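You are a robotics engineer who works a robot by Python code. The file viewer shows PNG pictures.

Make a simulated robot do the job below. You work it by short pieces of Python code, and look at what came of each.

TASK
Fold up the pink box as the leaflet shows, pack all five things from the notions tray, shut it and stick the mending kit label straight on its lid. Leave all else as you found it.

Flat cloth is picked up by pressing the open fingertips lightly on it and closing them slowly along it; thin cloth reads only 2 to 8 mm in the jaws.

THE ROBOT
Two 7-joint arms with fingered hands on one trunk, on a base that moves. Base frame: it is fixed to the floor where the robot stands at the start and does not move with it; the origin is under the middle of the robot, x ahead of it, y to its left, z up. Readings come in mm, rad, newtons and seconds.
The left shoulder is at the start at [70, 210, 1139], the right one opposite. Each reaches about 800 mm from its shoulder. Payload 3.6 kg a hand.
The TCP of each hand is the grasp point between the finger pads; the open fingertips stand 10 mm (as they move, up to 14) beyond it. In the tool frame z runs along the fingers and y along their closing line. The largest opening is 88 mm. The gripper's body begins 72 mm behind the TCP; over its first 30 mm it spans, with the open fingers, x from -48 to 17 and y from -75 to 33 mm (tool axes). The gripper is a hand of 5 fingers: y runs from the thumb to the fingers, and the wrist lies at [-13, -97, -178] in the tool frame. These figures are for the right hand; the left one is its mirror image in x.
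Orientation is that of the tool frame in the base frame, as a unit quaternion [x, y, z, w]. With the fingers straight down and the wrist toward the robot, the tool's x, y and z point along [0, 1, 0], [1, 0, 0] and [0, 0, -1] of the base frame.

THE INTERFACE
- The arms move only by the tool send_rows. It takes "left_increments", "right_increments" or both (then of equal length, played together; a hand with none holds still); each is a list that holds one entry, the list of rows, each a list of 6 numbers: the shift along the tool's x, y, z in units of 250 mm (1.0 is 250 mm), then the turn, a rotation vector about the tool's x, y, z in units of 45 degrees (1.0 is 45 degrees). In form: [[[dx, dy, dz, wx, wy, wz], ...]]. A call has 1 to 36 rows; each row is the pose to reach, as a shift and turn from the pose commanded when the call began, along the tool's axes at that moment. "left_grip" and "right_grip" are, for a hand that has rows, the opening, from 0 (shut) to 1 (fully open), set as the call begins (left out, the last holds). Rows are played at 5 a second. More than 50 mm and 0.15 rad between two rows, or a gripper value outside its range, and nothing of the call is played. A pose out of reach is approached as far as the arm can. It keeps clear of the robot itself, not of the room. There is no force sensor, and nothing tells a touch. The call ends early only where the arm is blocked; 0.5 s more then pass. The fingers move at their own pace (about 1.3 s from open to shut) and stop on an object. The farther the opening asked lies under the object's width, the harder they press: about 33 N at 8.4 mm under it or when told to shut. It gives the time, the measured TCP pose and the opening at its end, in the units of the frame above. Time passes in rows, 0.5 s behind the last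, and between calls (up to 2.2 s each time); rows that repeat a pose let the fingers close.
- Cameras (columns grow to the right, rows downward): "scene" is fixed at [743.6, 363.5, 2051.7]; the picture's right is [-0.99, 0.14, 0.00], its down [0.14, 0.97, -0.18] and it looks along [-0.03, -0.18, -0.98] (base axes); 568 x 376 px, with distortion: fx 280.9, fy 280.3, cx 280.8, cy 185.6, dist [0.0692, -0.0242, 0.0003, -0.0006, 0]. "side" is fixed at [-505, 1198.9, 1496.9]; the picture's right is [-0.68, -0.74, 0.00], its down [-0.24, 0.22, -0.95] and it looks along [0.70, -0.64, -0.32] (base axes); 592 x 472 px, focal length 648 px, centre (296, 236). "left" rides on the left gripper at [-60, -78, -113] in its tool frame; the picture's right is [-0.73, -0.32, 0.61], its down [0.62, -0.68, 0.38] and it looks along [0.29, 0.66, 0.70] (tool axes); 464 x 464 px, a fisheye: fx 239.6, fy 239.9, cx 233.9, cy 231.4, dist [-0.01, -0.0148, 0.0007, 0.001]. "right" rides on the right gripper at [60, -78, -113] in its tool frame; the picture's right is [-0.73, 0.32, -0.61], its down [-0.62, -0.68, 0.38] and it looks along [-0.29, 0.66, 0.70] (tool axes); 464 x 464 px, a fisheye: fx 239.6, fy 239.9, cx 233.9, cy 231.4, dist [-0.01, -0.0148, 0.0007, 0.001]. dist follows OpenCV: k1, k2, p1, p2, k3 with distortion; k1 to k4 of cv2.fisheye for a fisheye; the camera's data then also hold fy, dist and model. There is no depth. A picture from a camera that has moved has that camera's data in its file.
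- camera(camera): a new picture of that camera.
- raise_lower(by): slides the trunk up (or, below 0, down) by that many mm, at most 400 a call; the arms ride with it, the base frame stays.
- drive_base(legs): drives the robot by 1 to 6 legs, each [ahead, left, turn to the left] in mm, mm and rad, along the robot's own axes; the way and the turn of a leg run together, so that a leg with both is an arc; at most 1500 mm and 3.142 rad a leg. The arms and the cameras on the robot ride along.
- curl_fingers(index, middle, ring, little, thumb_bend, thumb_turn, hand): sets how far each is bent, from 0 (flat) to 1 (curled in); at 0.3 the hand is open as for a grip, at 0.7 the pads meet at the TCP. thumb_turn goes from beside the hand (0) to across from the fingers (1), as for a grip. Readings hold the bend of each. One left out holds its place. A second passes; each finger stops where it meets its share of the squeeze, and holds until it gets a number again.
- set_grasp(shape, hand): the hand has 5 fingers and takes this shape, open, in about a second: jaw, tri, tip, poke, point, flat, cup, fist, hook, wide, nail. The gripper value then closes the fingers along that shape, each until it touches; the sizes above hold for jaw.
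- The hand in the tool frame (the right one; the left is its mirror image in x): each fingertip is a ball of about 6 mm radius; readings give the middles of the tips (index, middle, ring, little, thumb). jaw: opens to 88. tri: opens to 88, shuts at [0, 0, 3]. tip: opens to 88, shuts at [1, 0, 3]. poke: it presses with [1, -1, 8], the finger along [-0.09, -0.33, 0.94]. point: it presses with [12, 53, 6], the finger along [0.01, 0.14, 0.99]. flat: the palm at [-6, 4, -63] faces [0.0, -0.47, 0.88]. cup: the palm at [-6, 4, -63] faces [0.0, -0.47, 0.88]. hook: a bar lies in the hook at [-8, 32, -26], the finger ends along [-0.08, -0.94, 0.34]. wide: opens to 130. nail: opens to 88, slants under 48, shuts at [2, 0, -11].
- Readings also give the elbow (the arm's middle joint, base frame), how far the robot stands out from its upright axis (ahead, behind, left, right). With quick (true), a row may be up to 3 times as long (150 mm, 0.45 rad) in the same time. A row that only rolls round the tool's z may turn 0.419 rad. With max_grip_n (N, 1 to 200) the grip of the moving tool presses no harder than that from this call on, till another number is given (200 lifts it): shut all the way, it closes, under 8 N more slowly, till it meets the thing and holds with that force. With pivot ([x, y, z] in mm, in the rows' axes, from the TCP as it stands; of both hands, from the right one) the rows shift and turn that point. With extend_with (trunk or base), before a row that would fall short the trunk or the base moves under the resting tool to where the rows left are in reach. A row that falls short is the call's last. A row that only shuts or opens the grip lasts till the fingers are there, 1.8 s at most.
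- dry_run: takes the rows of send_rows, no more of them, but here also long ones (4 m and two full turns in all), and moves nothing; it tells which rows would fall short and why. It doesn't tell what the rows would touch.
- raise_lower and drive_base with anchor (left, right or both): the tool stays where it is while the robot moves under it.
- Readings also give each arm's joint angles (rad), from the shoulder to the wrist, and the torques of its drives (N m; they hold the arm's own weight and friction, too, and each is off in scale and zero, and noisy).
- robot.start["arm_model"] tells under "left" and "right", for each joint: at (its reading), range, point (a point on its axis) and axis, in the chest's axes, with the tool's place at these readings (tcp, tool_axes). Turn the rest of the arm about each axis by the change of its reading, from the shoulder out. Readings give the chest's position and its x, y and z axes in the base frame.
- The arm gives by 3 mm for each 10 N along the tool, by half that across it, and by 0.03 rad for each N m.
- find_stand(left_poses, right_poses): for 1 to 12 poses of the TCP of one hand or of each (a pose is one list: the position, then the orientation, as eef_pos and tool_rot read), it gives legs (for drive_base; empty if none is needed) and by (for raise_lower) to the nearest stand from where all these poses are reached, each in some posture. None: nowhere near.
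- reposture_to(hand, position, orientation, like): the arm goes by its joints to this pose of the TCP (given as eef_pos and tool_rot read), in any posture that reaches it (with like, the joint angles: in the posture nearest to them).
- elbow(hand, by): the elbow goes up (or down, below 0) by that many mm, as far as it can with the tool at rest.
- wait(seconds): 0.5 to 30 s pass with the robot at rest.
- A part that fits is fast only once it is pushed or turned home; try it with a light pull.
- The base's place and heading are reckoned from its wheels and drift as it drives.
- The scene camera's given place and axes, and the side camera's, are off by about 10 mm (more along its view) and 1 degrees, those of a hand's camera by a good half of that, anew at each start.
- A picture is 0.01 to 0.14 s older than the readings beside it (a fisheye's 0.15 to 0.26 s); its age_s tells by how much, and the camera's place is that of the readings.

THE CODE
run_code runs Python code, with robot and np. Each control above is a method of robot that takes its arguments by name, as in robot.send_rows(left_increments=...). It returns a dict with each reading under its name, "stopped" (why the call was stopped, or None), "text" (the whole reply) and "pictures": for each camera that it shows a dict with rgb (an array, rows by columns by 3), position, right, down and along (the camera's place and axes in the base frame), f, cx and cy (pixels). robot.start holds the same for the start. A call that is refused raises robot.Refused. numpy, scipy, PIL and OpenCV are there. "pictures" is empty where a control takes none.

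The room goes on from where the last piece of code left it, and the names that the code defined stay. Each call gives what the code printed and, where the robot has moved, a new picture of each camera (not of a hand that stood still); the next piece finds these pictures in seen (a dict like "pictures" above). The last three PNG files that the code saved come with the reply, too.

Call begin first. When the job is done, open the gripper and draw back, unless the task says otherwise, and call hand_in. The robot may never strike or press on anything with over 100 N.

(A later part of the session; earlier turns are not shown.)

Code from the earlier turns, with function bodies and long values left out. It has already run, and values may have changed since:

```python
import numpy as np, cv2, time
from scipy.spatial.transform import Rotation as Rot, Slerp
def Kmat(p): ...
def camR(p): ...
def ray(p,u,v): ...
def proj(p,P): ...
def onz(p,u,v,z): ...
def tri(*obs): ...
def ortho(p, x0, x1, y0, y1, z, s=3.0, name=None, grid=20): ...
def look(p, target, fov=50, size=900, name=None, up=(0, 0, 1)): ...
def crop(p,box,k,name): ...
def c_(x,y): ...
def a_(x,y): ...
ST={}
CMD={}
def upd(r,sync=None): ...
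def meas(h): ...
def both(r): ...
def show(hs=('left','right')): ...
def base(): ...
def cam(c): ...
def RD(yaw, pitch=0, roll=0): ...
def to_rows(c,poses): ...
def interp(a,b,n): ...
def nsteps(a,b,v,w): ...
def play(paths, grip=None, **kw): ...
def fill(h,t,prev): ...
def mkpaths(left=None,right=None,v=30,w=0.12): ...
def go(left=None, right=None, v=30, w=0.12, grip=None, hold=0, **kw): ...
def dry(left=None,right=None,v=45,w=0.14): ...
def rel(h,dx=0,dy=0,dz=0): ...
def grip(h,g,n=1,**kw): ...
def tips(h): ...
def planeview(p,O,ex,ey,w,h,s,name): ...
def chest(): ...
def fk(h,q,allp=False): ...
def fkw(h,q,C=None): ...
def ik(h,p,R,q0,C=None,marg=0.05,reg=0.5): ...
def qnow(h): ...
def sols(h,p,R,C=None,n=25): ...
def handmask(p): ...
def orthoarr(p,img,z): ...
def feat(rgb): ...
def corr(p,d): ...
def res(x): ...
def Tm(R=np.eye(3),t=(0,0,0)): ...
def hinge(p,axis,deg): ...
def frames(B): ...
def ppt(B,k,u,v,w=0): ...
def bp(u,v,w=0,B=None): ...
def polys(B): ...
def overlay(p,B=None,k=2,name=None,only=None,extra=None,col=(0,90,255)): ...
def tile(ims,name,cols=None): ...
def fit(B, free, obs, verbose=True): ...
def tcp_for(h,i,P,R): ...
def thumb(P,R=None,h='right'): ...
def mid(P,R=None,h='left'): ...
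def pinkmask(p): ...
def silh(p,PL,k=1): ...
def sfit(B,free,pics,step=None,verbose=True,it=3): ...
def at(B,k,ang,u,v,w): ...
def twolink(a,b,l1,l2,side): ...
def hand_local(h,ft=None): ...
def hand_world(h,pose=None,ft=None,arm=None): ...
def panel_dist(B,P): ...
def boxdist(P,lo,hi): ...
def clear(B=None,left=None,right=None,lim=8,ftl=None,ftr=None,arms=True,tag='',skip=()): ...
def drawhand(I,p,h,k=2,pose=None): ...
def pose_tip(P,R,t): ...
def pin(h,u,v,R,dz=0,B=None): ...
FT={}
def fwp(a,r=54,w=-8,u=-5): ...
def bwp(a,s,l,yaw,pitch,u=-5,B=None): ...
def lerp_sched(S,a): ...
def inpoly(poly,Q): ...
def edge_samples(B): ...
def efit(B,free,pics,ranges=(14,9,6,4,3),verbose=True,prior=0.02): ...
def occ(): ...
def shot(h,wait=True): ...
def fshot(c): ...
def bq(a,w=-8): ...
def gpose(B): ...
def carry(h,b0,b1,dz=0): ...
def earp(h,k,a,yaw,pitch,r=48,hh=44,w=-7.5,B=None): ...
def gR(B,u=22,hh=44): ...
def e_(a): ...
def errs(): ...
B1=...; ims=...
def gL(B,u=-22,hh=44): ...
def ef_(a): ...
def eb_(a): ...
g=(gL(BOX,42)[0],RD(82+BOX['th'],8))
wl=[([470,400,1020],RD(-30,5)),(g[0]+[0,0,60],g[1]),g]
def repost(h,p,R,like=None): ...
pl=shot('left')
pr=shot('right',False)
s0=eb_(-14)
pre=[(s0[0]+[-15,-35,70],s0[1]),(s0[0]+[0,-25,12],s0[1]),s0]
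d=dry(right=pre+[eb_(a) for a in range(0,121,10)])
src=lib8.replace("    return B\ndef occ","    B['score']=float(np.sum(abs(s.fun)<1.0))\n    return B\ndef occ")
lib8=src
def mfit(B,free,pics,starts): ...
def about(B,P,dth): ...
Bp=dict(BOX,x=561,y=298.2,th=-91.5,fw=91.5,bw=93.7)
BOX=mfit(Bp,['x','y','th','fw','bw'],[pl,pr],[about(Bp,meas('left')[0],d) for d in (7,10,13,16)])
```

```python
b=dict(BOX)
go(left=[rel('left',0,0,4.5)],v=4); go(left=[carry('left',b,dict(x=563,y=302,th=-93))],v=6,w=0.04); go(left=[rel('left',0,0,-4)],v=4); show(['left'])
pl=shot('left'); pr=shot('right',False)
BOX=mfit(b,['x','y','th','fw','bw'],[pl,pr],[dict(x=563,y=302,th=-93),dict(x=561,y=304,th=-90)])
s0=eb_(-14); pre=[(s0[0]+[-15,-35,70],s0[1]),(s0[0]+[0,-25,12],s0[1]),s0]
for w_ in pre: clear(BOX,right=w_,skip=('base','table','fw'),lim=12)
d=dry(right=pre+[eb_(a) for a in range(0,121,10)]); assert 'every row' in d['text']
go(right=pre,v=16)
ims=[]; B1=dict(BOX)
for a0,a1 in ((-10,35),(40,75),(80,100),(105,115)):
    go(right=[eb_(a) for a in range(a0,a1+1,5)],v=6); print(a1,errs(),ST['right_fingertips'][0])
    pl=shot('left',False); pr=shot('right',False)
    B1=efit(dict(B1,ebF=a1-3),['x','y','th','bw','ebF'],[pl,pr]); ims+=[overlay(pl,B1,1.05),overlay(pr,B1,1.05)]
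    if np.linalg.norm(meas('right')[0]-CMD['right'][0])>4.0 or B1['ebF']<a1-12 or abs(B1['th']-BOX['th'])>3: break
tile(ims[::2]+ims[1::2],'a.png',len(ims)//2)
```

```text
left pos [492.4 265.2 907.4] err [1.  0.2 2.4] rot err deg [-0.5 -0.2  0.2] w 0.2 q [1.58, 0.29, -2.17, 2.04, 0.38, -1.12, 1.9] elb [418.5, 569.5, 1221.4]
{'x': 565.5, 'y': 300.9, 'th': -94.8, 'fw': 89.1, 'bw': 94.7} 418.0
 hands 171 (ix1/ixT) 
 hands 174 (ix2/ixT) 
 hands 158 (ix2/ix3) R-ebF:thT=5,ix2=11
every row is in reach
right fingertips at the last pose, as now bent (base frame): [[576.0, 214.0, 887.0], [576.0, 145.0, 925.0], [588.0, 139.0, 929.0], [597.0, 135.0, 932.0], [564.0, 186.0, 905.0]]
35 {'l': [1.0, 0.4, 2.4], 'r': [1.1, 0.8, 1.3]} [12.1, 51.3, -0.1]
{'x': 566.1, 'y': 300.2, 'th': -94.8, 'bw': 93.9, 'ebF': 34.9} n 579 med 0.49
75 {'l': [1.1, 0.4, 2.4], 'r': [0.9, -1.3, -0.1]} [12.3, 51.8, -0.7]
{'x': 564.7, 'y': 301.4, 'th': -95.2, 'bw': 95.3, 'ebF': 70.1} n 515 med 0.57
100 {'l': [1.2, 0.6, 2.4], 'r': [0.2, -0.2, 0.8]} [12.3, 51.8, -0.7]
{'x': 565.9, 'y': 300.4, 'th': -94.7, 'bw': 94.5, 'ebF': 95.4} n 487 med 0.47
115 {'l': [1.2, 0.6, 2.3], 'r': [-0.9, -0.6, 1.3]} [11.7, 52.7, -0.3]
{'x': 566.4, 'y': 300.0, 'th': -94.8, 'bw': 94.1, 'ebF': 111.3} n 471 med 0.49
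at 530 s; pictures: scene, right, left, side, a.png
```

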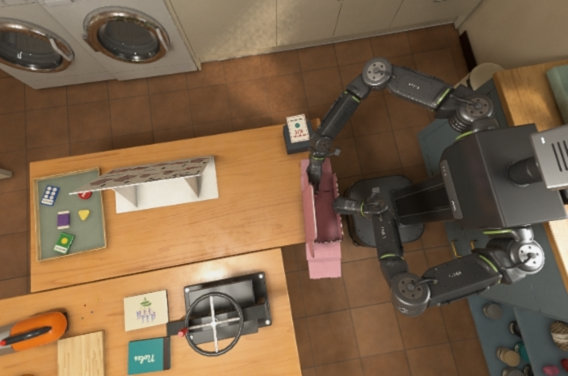

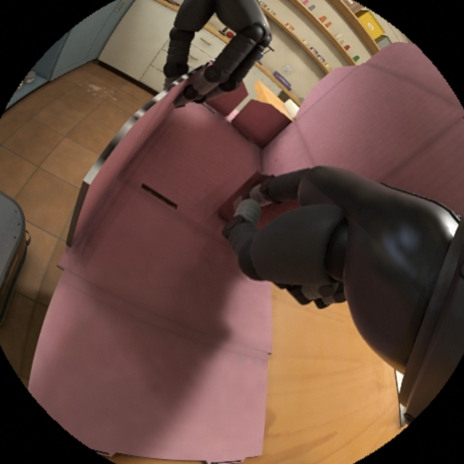

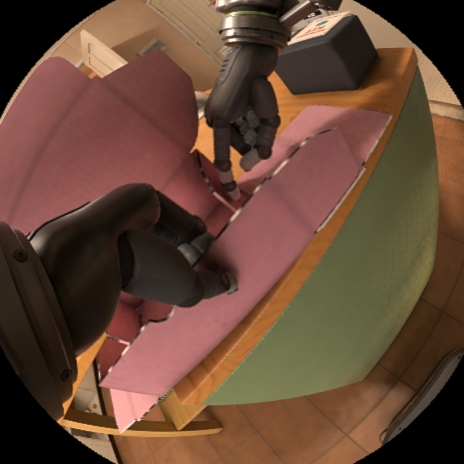

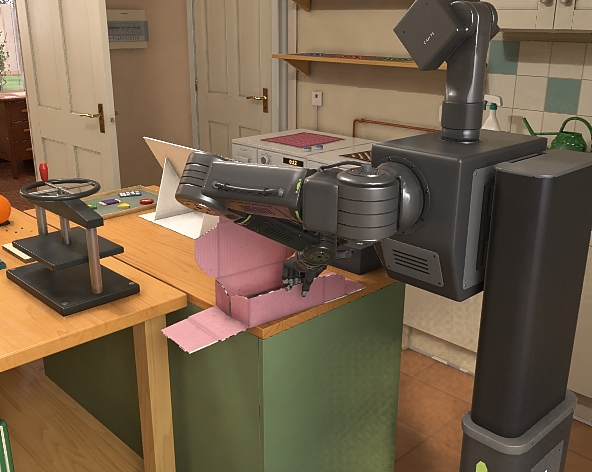

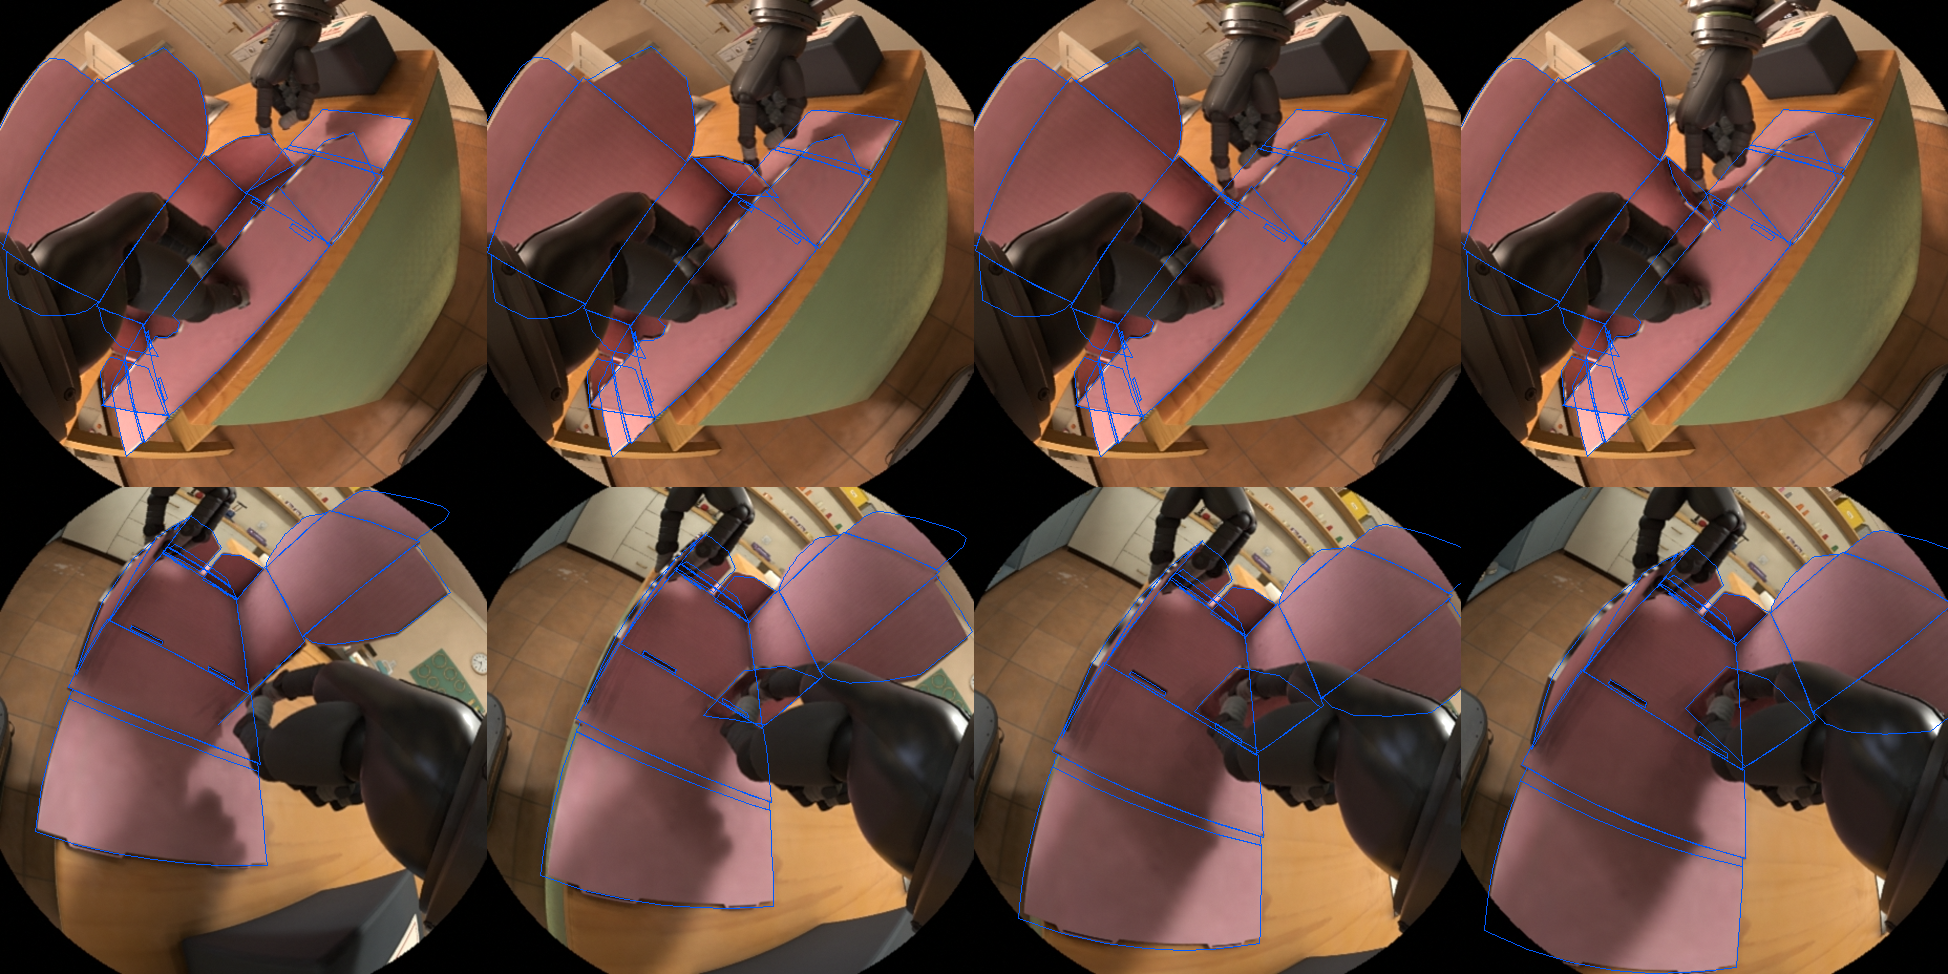

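```python
go(right=[eb_(a) for a in range(105,49,-11)],v=9)
go(right=[rel('right',0,-10,70)],v=15)
pl=shot('left'); pr=shot('right',False)
BOX=mfit(B1,['x','y','th','fw','bw','ebF'],[pl,pr],[dict(ebF=80),dict(ebF=92)])
s0=ef_(-18); pre=[(s0[0]+[0,0,75],s0[1]),s0]
for w_ in pre: clear(BOX,right=w_,skip=('base','table','fw'),lim=12)
for a in (60,90,122): clear(dict(BOX,efF=a),right=ef_(a),tag=('f',a),skip=('base','table','fw'),lim=10)
d=dry(right=pre+[ef_(a) for a in range(0,121,10)]); assert 'every row' in d['text']
go(right=pre,v=16)
ims=[]; B1=dict(BOX)
for a0,a1 in ((-10,35),(40,75),(80,100),(105,125)):
    go(right=[ef_(a) for a in range(a0,a1+1,5)],v=6); print(a1,errs(),ST['right_fingertips'][0])
    pl=shot('left',False); pr=shot('right',False)
    B1=efit(dict(B1,efF=a1-3),['x','y','th','fw','efF'],[pl,pr]); ims+=[overlay(pl,B1,1.05),overlay(pr,B1,1.05)]
    if np.linalg.norm(meas('right')[0]-CMD['right'][0])>4.0 or B1['efF']<a1-14 or abs(B1['th']-BOX['th'])>3: break
tile(ims[::2]+ims[1::2],'a.png',len(ims)//2)
```

```text
{'x': 566.5, 'y': 299.9, 'th': -94.9, 'fw': 88.1, 'bw': 93.8, 'ebF': 74.2} 458.0
 hands 88 (ix0/ixT) 
 hands 95 (ixT/ixT) 
('f', 60) hands 79 (ix2/ixT) R-efF:ixT=0,ix3=2,ix2=4
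('f', 90) hands 60 (ix2/ix3) R-efF:ixT=1,ix3=3,ix2=5
('f', 122) hands 36 (ix2/ix2) R-efF:ixT=1,ix3=3,ix2=5 | R-ebF:rg1=10
every row is in reach
right fingertips at the last pose, as now bent (base frame): [[538.0, 215.0, 895.0], [532.0, 144.0, 928.0], [543.0, 137.0, 932.0], [553.0, 133.0, 935.0], [524.0, 187.0, 911.0]]
35 {'l': [1.4, 0.6, 2.4], 'r': [-1.0, 0.2, 0.1]} [12.3, 52.4, -0.2]
{'x': 566.1, 'y': 301.0, 'th': -94.7, 'fw': 88.9, 'efF': 28.4} n 485 med 0.47
75 {'l': [1.2, 0.6, 2.3], 'r': [1.0, -0.1, 0.1]} [11.1, 52.6, -0.9]
{'x': 566.4, 'y': 300.6, 'th': -94.6, 'fw': 88.5, 'efF': 74.5} n 478 med 0.49
100 {'l': [1.1, 0.6, 2.3], 'r': [1.4, 0.0, 0.4]} [11.7, 52.5, 0.2]
{'x': 565.3, 'y': 300.7, 'th': -94.8, 'fw': 88.6, 'efF': 100.0} n 451 med 0.48
125 {'l': [1.1, 0.7, 2.3], 'r': [1.4, 1.2, -1.1]} [11.5, 52.5, 0.0]
{'x': 564.9, 'y': 300.8, 'th': -94.6, 'fw': 88.8, 'efF': 123.1} n 417 med 0.48
at 545 s; pictures: scene, right, side, a.png
```

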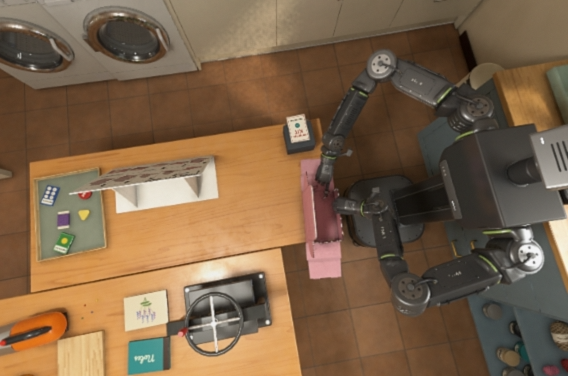

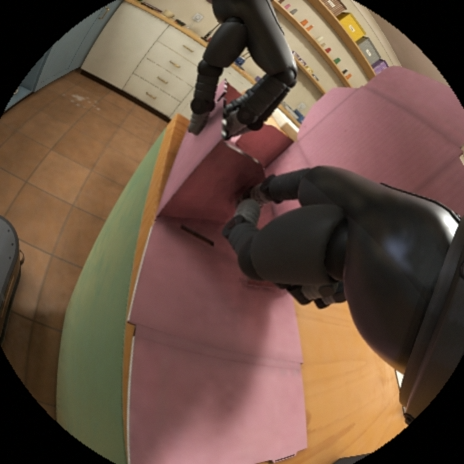

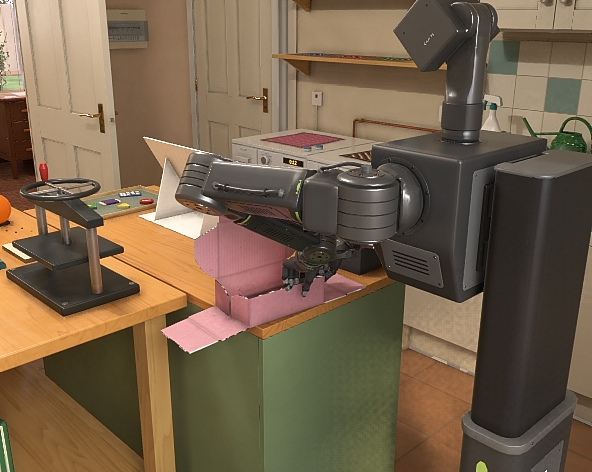

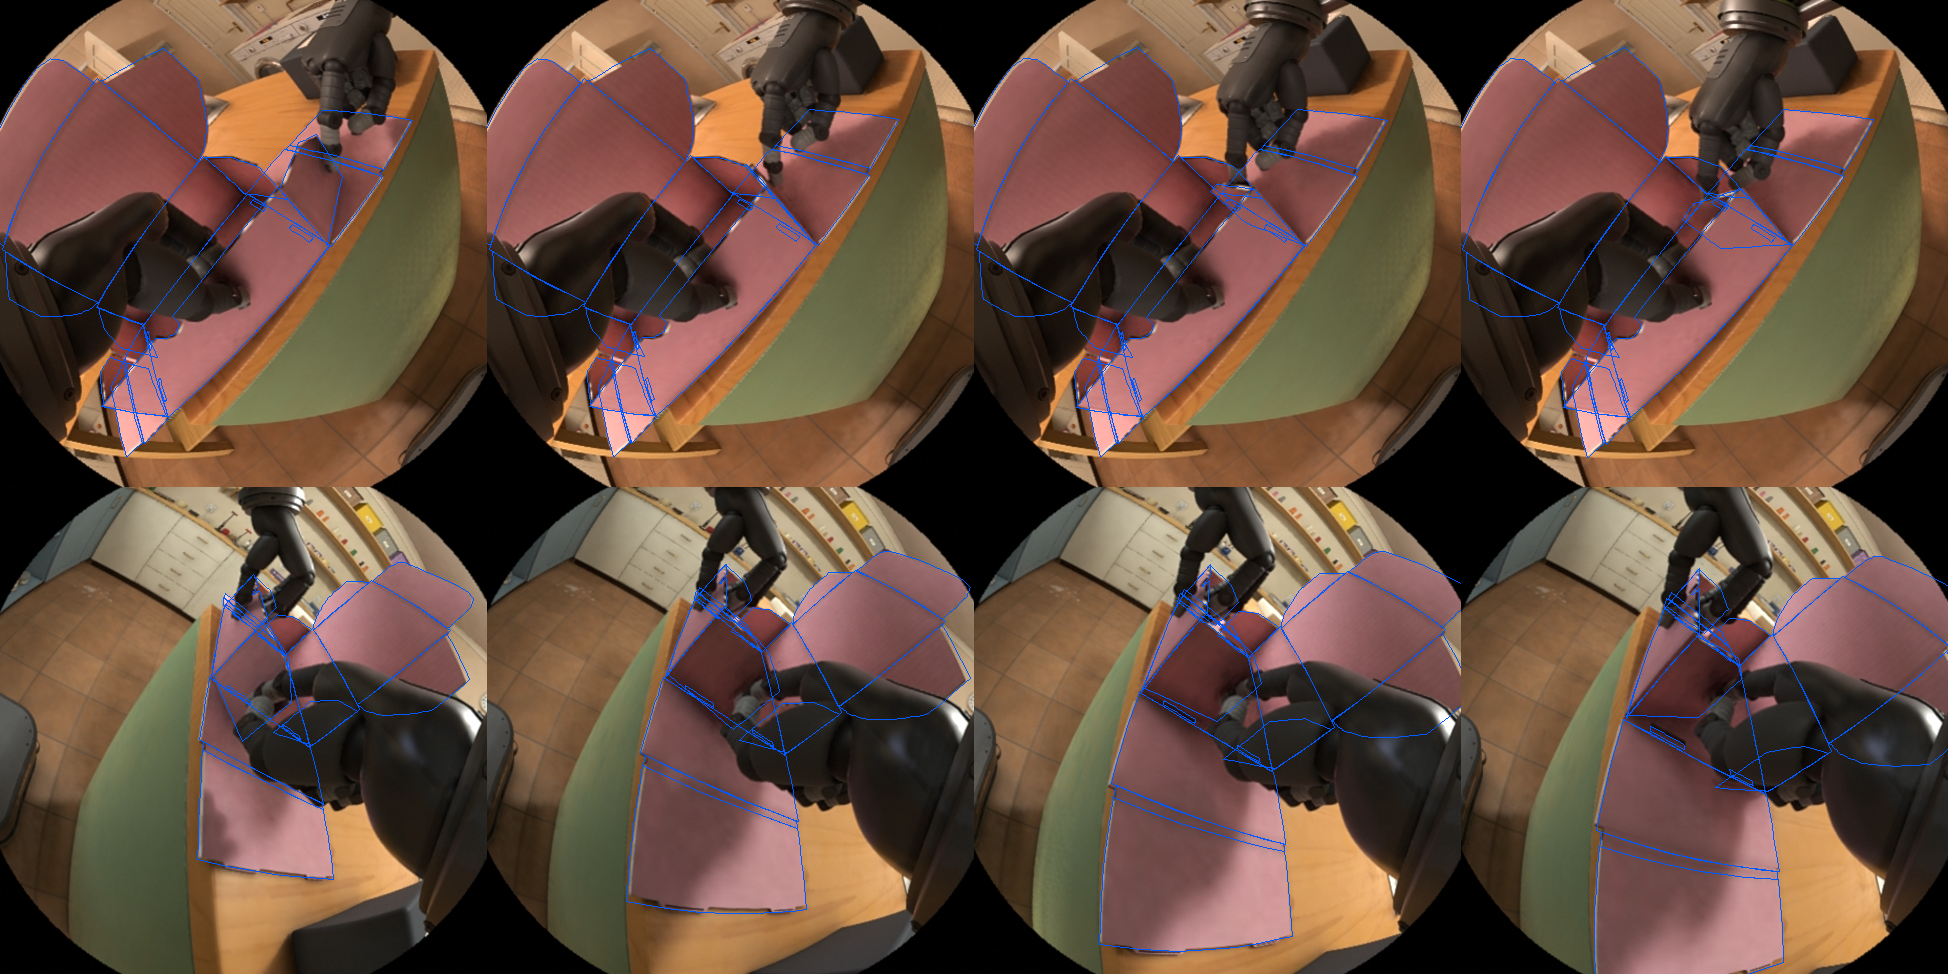

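```python
go(right=[ef_(129),ef_(133)],v=6); go(right=[ef_(a) for a in range(120,59,-12)],v=9)
go(right=[rel('right',0,-8,0),eb_(55)],v=10)
pl=shot('left'); pr=shot('right',False)
BOX=mfit(B1,['x','y','th','fw','bw','efF','ebF'],[pl,pr],[dict(efF=84),dict(efF=93)])
for a in (100,130): clear(dict(BOX,ebF=a),right=eb_(a),tag=('b',a),skip=('base','table','fw'),lim=8)
def eb2(a): return earp('right','ebF',a,70+max(0,a-60)*0.15,6,r=50,hh=36)
for a in (100,130): clear(dict(BOX,ebF=a),right=eb2(a),tag=('b2',a),skip=('base','table','fw'),lim=8)
tile([overlay(pl,BOX),overlay(pr,BOX)],'a.png',2)
```

```text
{'x': 565.6, 'y': 300.5, 'th': -94.8, 'fw': 87.9, 'bw': 93.9, 'efF': 78.3, 'ebF': 73.3} 423.0
('b', 100) hands 74 (ix2/ix2) R-ebF:ixT=1,ix3=2,ix2=4
('b', 130) hands 67 (ix2/ix2) R-ebF:ixT=1,ix3=1,ix2=1 | R-dF:lt0=-2,palm=1,rg0=5
('b2', 100) hands 74 (ix2/ix2) R-ebF:ixT=1,ix3=1,ix2=2
('b2', 130) hands 68 (ix2/ix2) R-ebF:ix2=0,ix3=0,ixT=1 | R-dF:palm=-11,lt0=-9,lt1=-6
at 551 s; pictures: scene, right, side, a.png
```

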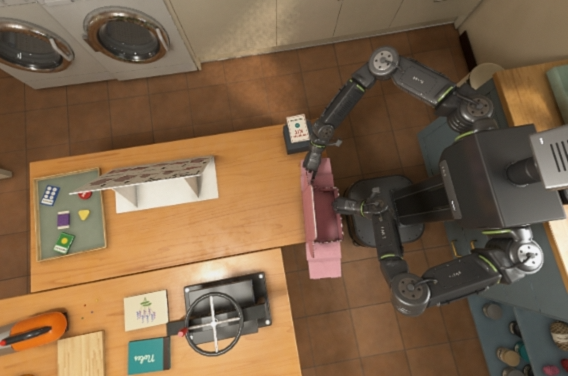

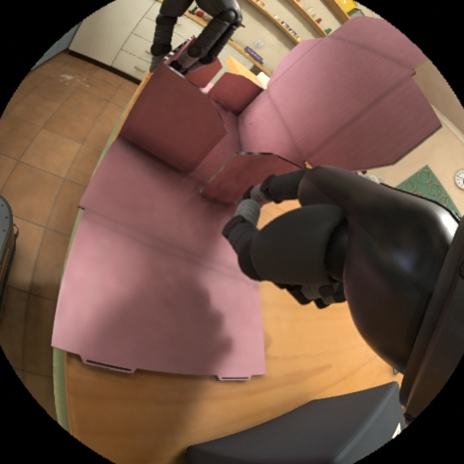

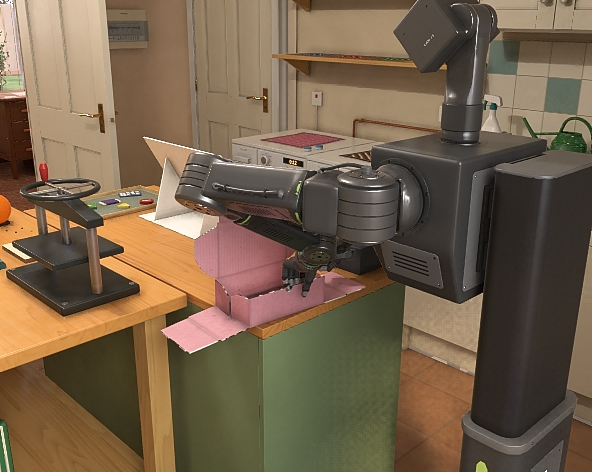

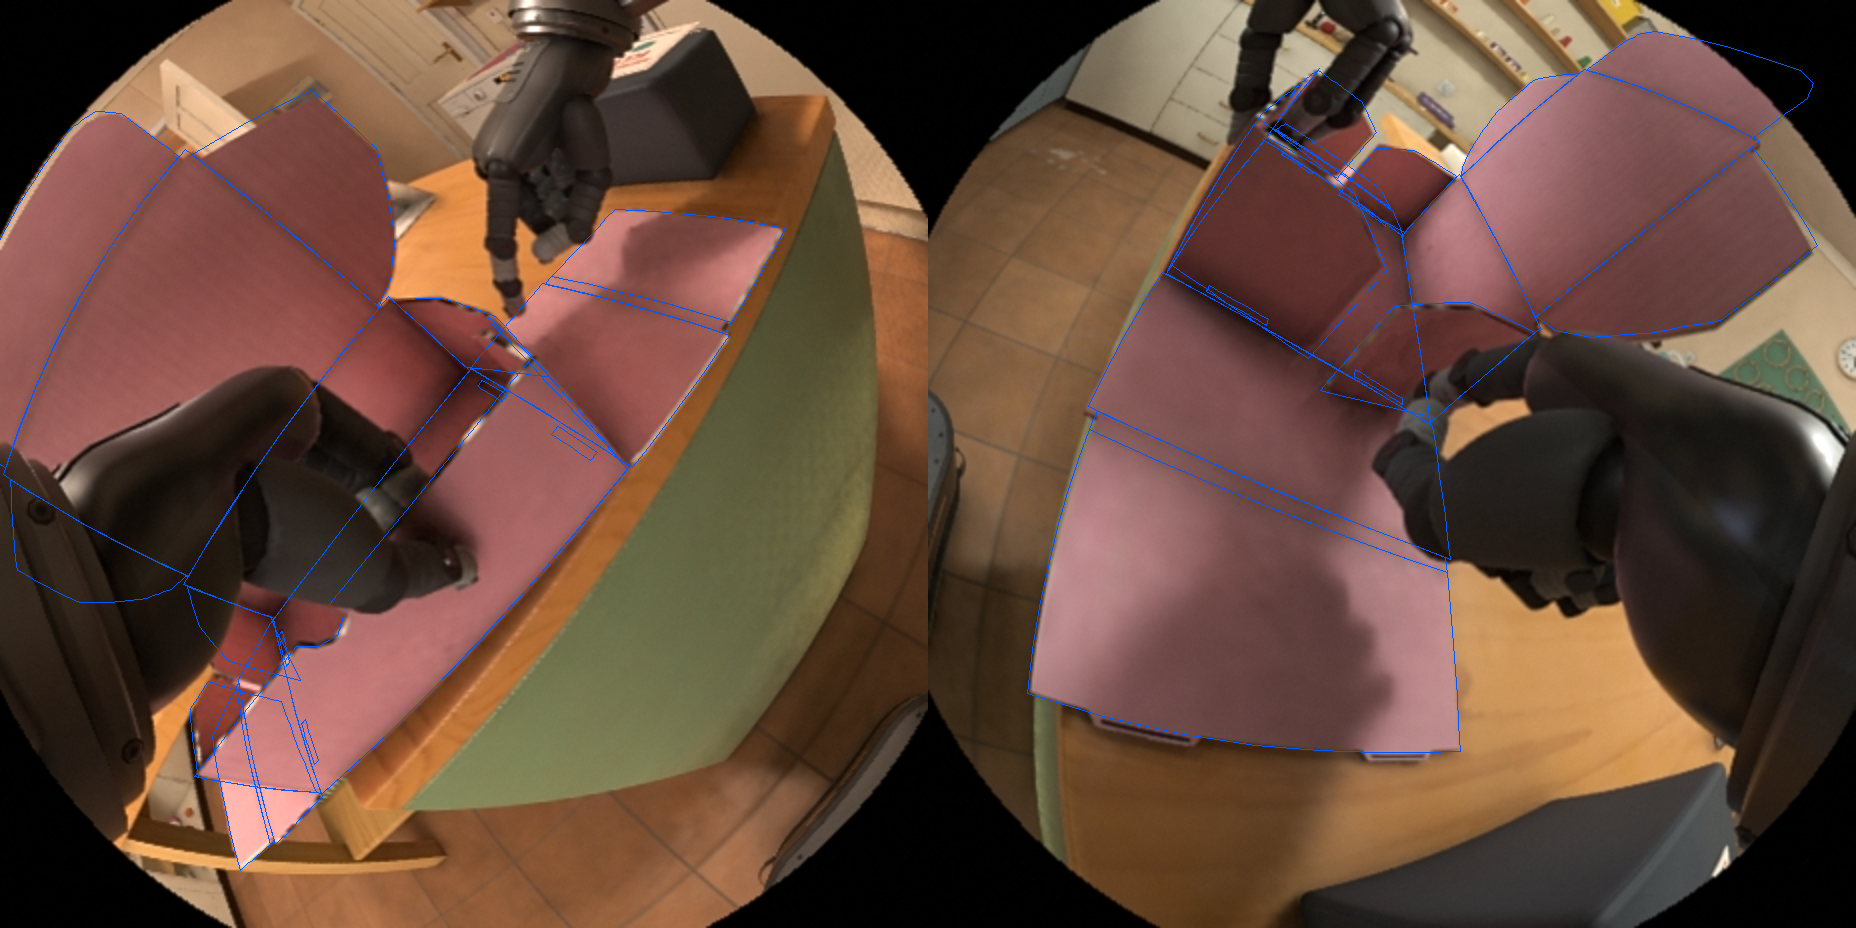

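```python
BOX['efF']=87
def eb2(a): return earp('right','ebF',a,66,18,r=52,hh=24)
for a in (70,100,130): clear(dict(BOX,ebF=a),right=eb2(a),tag=('b2',a),skip=('base','table','fw'),lim=8)
go(right=[eb2(a) for a in range(60,131,5)],v=6); print(errs())
pl=shot('left',False); pr=shot('right',False); B1=efit(dict(BOX,ebF=126),['x','y','th','bw','ebF'],[pl,pr])
go(right=[eb2(a) for a in range(120,59,-12)],v=9)
go(right=[rel('right',0,-15,30),([540,110,1010],RD(75,-5))],v=15)
pl=shot('left'); pr=shot('right',False)
BOX=mfit(B1,['x','y','th','fw','bw','efF','ebF','efN','ebN'],[pl,pr],[dict(ebF=84),dict(ebF=93)])
tile([overlay(pl,BOX),overlay(pr,BOX)],'a.png',2)
```

```text
('b2', 70) hands 98 (ix2/ix3) R-ebF:ixT=1,ix3=3,ix2=6 | R-disp:flange=0
('b2', 100) hands 75 (ix2/ix2) R-ebF:ixT=1,ix3=4,ix2=6
('b2', 130) hands 68 (ix2/ix2) R-efF:th2=5,thT=5 | R-ebF:ixT=1,ix3=3,ix2=5
{'l': [1.0, 0.6, 2.2], 'r': [-0.7, 0.6, 1.5]}
{'x': 565.7, 'y': 300.2, 'th': -94.6, 'bw': 94.2, 'ebF': 127.8} n 411 med 0.49
{'x': 566.1, 'y': 301.1, 'th': -94.6, 'fw': 88.0, 'bw': 94.2, 'efF': 82.4, 'ebF': 83.0, 'efN': 89.4, 'ebN': 90.7} 452.0
at 561 s; pictures: scene, right, side, a.png
```

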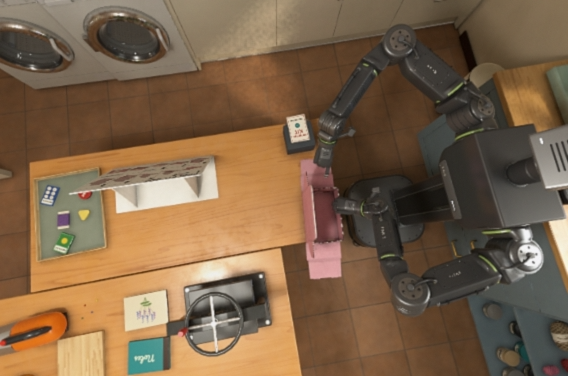

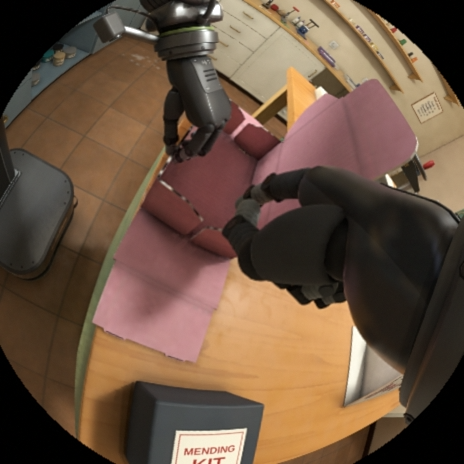

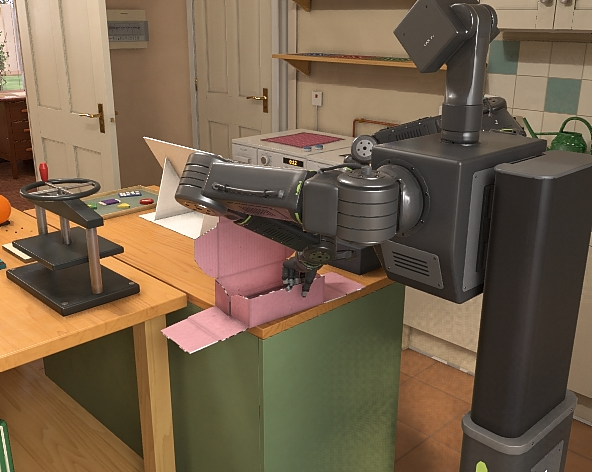

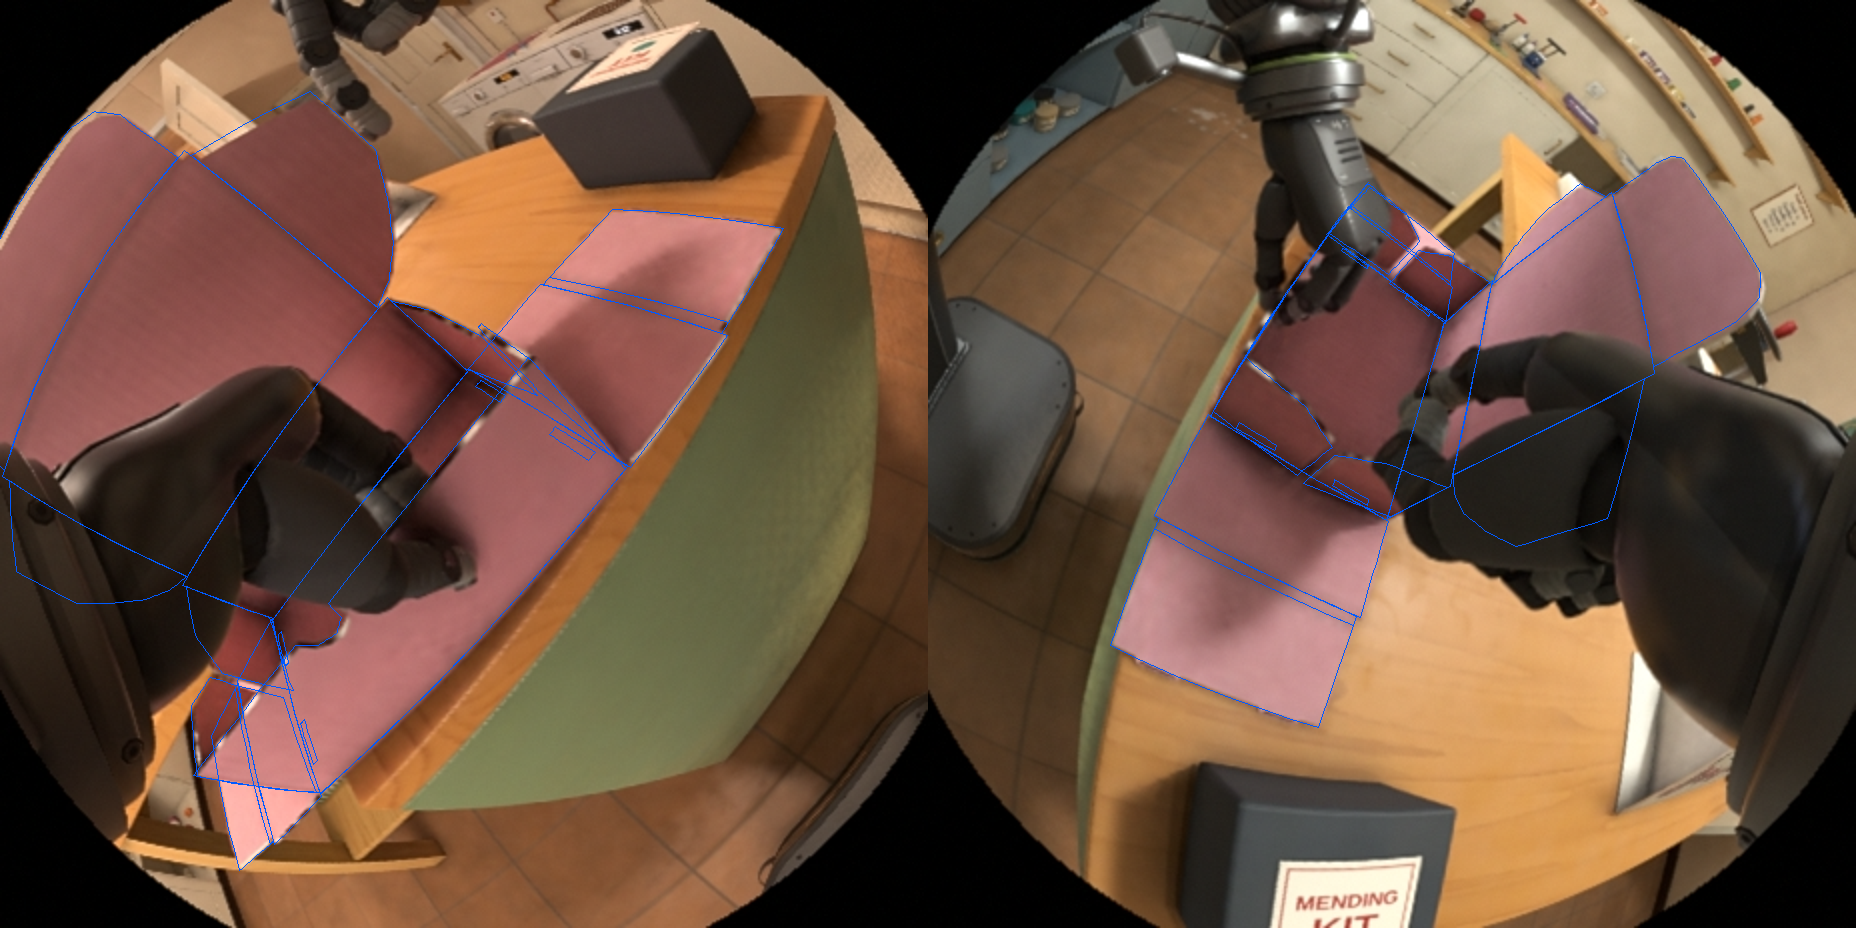

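```python
def chk(*a,**k):
    import io,contextlib
    f=io.StringIO()
    with contextlib.redirect_stdout(f): clear(*a,**k)
    t=f.getvalue(); print(t,end=''); return t
def lidp(v,u=75,h=135,yaw=45,pitch=40): return pose_tip(bp(u,v-6.5,h),RD(yaw+BOX['th']+90,pitch),FT['point','right'][0])
for v in (45,62,90): clear(BOX,right=lidp(v),skip=('base','table','fw'),lim=10,tag=v)
go(right=[lidp(35)],v=18); go(right=[lidp(60),lidp(88)],v=6,hold=2); print(errs())
pl=shot('left',False); pr=shot('right',False); B1=mfit(BOX,['x','y','th','bw','lid'],[pl,pr],[dict(bw=86,lid=-8),dict(bw=82,lid=-2)])
go(right=[lidp(35)],v=8); go(right=[([520,110,1010],RD(65,-5))],v=15)
pl=shot('left'); pr=shot('right',False)
BOX=mfit(BOX,['x','y','th','fw','bw','lid','efF','ebF','ebN'],[pl,pr],[dict(bw=90,lid=-3),dict(bw=93,lid=-3)])
tile([overlay(pl,BOX),overlay(pr,BOX)],'a.png',2)
```

```text
45 hands 71 (cam/cam) 
62 hands 80 (cam/cam) R-lid:ixT=-1,ix3=3,ix2=6 | R-dF:lt1=7,ix2=10
90 hands 91 (ix0/cam) R-lid:ix1=-4,ix2=0,thT=0 | R-dF:ix1=-8,rg1=-8,md1=-7
{'l': [1.7, 0.4, 1.8], 'r': [0.4, -0.1, 0.1]}
{'x': 568.2, 'y': 300.5, 'th': -95.2, 'bw': 84.4, 'lid': -3.7} 361.0
{'x': 567.6, 'y': 300.8, 'th': -95.2, 'fw': 86.9, 'bw': 92.1, 'lid': -4.0, 'efF': 82.1, 'ebF': 83.9, 'ebN': 90.5} 450.0
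at 571 s; pictures: scene, right, side, a.png
```

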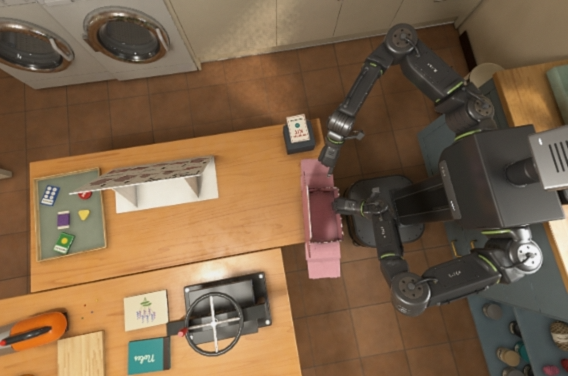

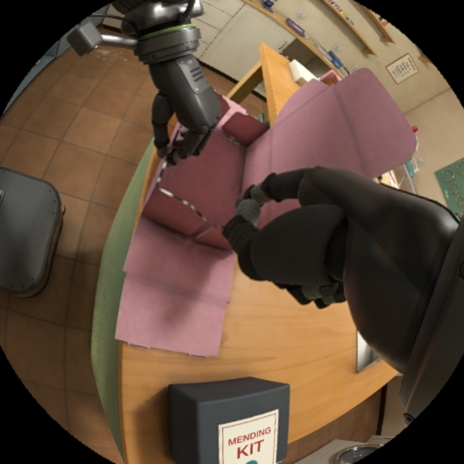

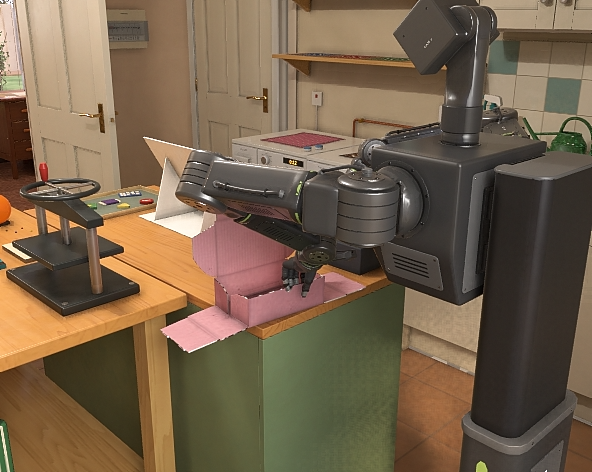

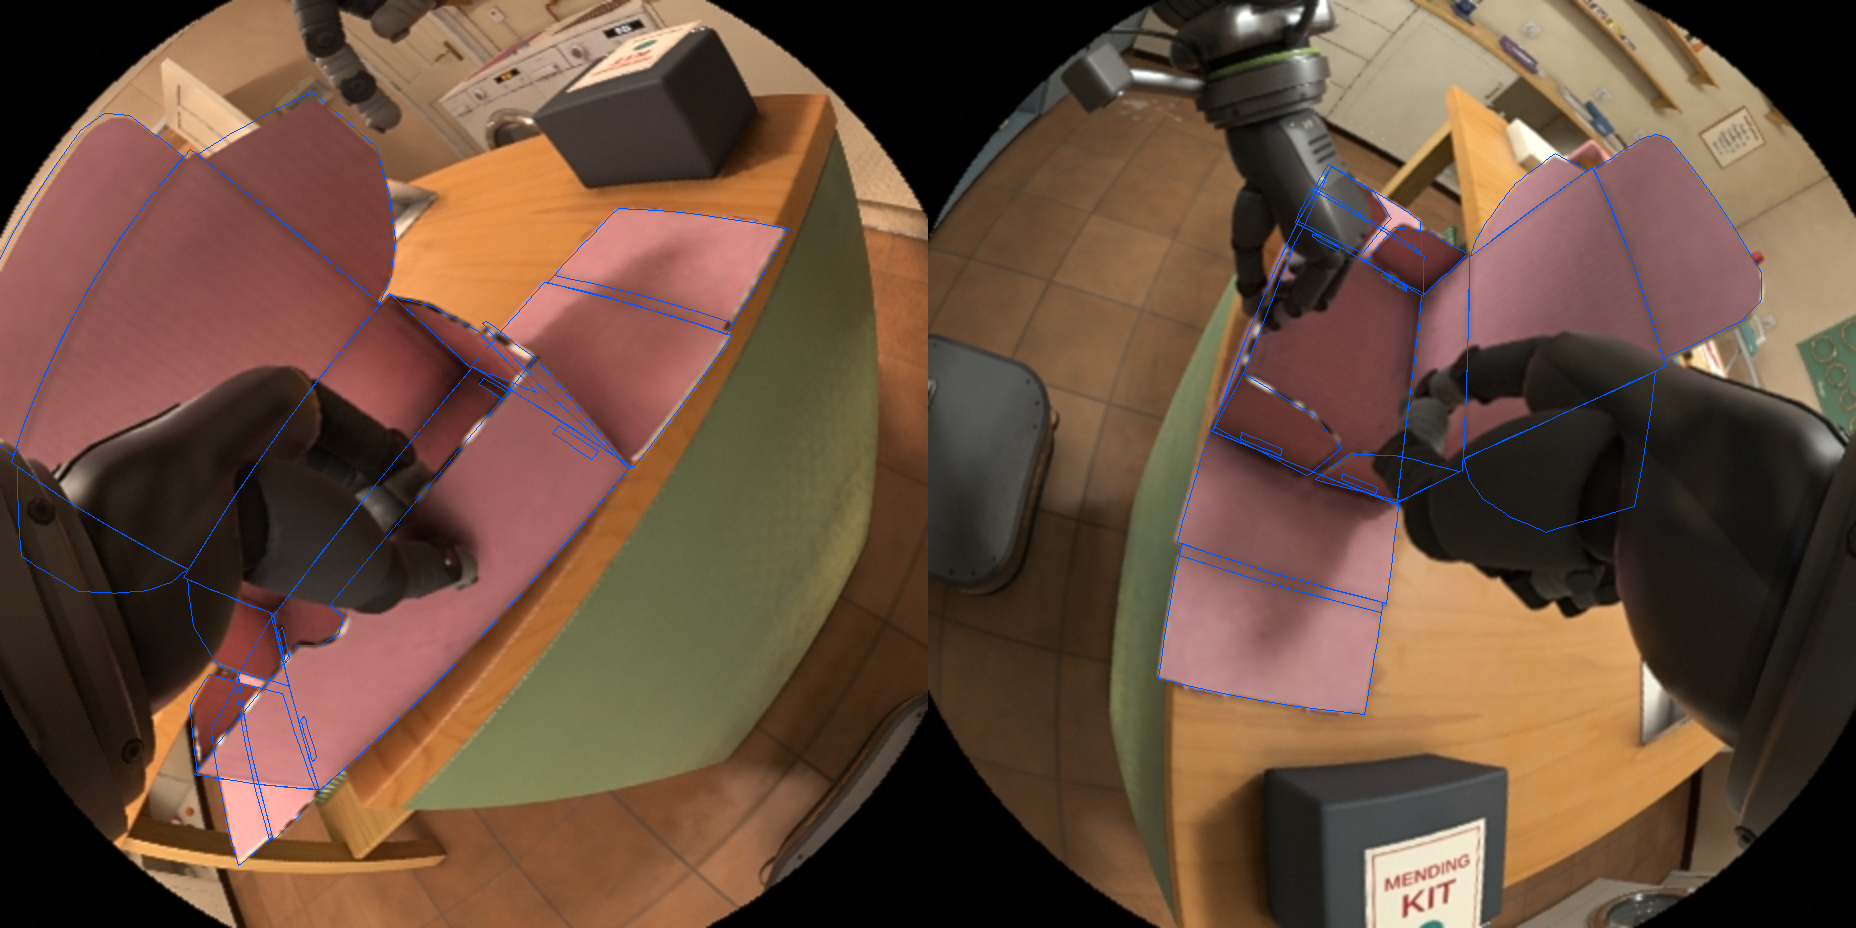

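```python
def lidp(v,u=60,h=135,yaw=35,pitch=40): return pose_tip(bp(u,v-6.5,h),RD(yaw+BOX['th']+90,pitch),FT['point','right'][0])
for v,b_ in ((40,92),(122,72)): clear(dict(BOX,bw=b_),right=lidp(v),skip=('base','table','fw'),lim=10,tag=v)
go(right=[lidp(40)],v=18); go(right=[lidp(66),lidp(122,h=130)],v=7,hold=2); print(errs())
pl=shot('left',False); pr=shot('right',False); B1=mfit(BOX,['x','y','th','bw','lid','rx'],[pl,pr],[dict(bw=76,lid=-10),dict(bw=70,lid=-4)])
go(right=[lidp(40)],v=9); go(right=[([520,110,1010],RD(65,-5))],v=15)
pl2=shot('left'); pr2=shot('right',False); ps=fshot('side')
BOX=mfit(BOX,['x','y','th','fw','bw','lid','efF','ebF','ebN'],[pl2,pr2,ps],[dict(bw=87,lid=-3),dict(bw=91,lid=-4)])
tile([overlay(pl,B1),overlay(pr,B1),overlay(pl2,BOX),overlay(pr2,BOX)],'a.png',2)
```

```text
40 hands 22 (cam/cam) 
122 hands 45 (ix0/cam) R-lid:ixT=-4,ix3=4
{'l': [1.5, 0.3, 1.7], 'r': [0.5, -1.2, 0.1]}
{'x': 568.4, 'y': 300.2, 'th': -95.2, 'bw': 69.1, 'lid': -2.7, 'rx': -0.2} 426.0
{'x': 567.9, 'y': 300.8, 'th': -95.1, 'fw': 86.7, 'bw': 85.5, 'lid': -5.7, 'efF': 82.2, 'ebF': 85.2, 'ebN': 89.2} 745.0
at 583 s; pictures: scene, side, a.png
```

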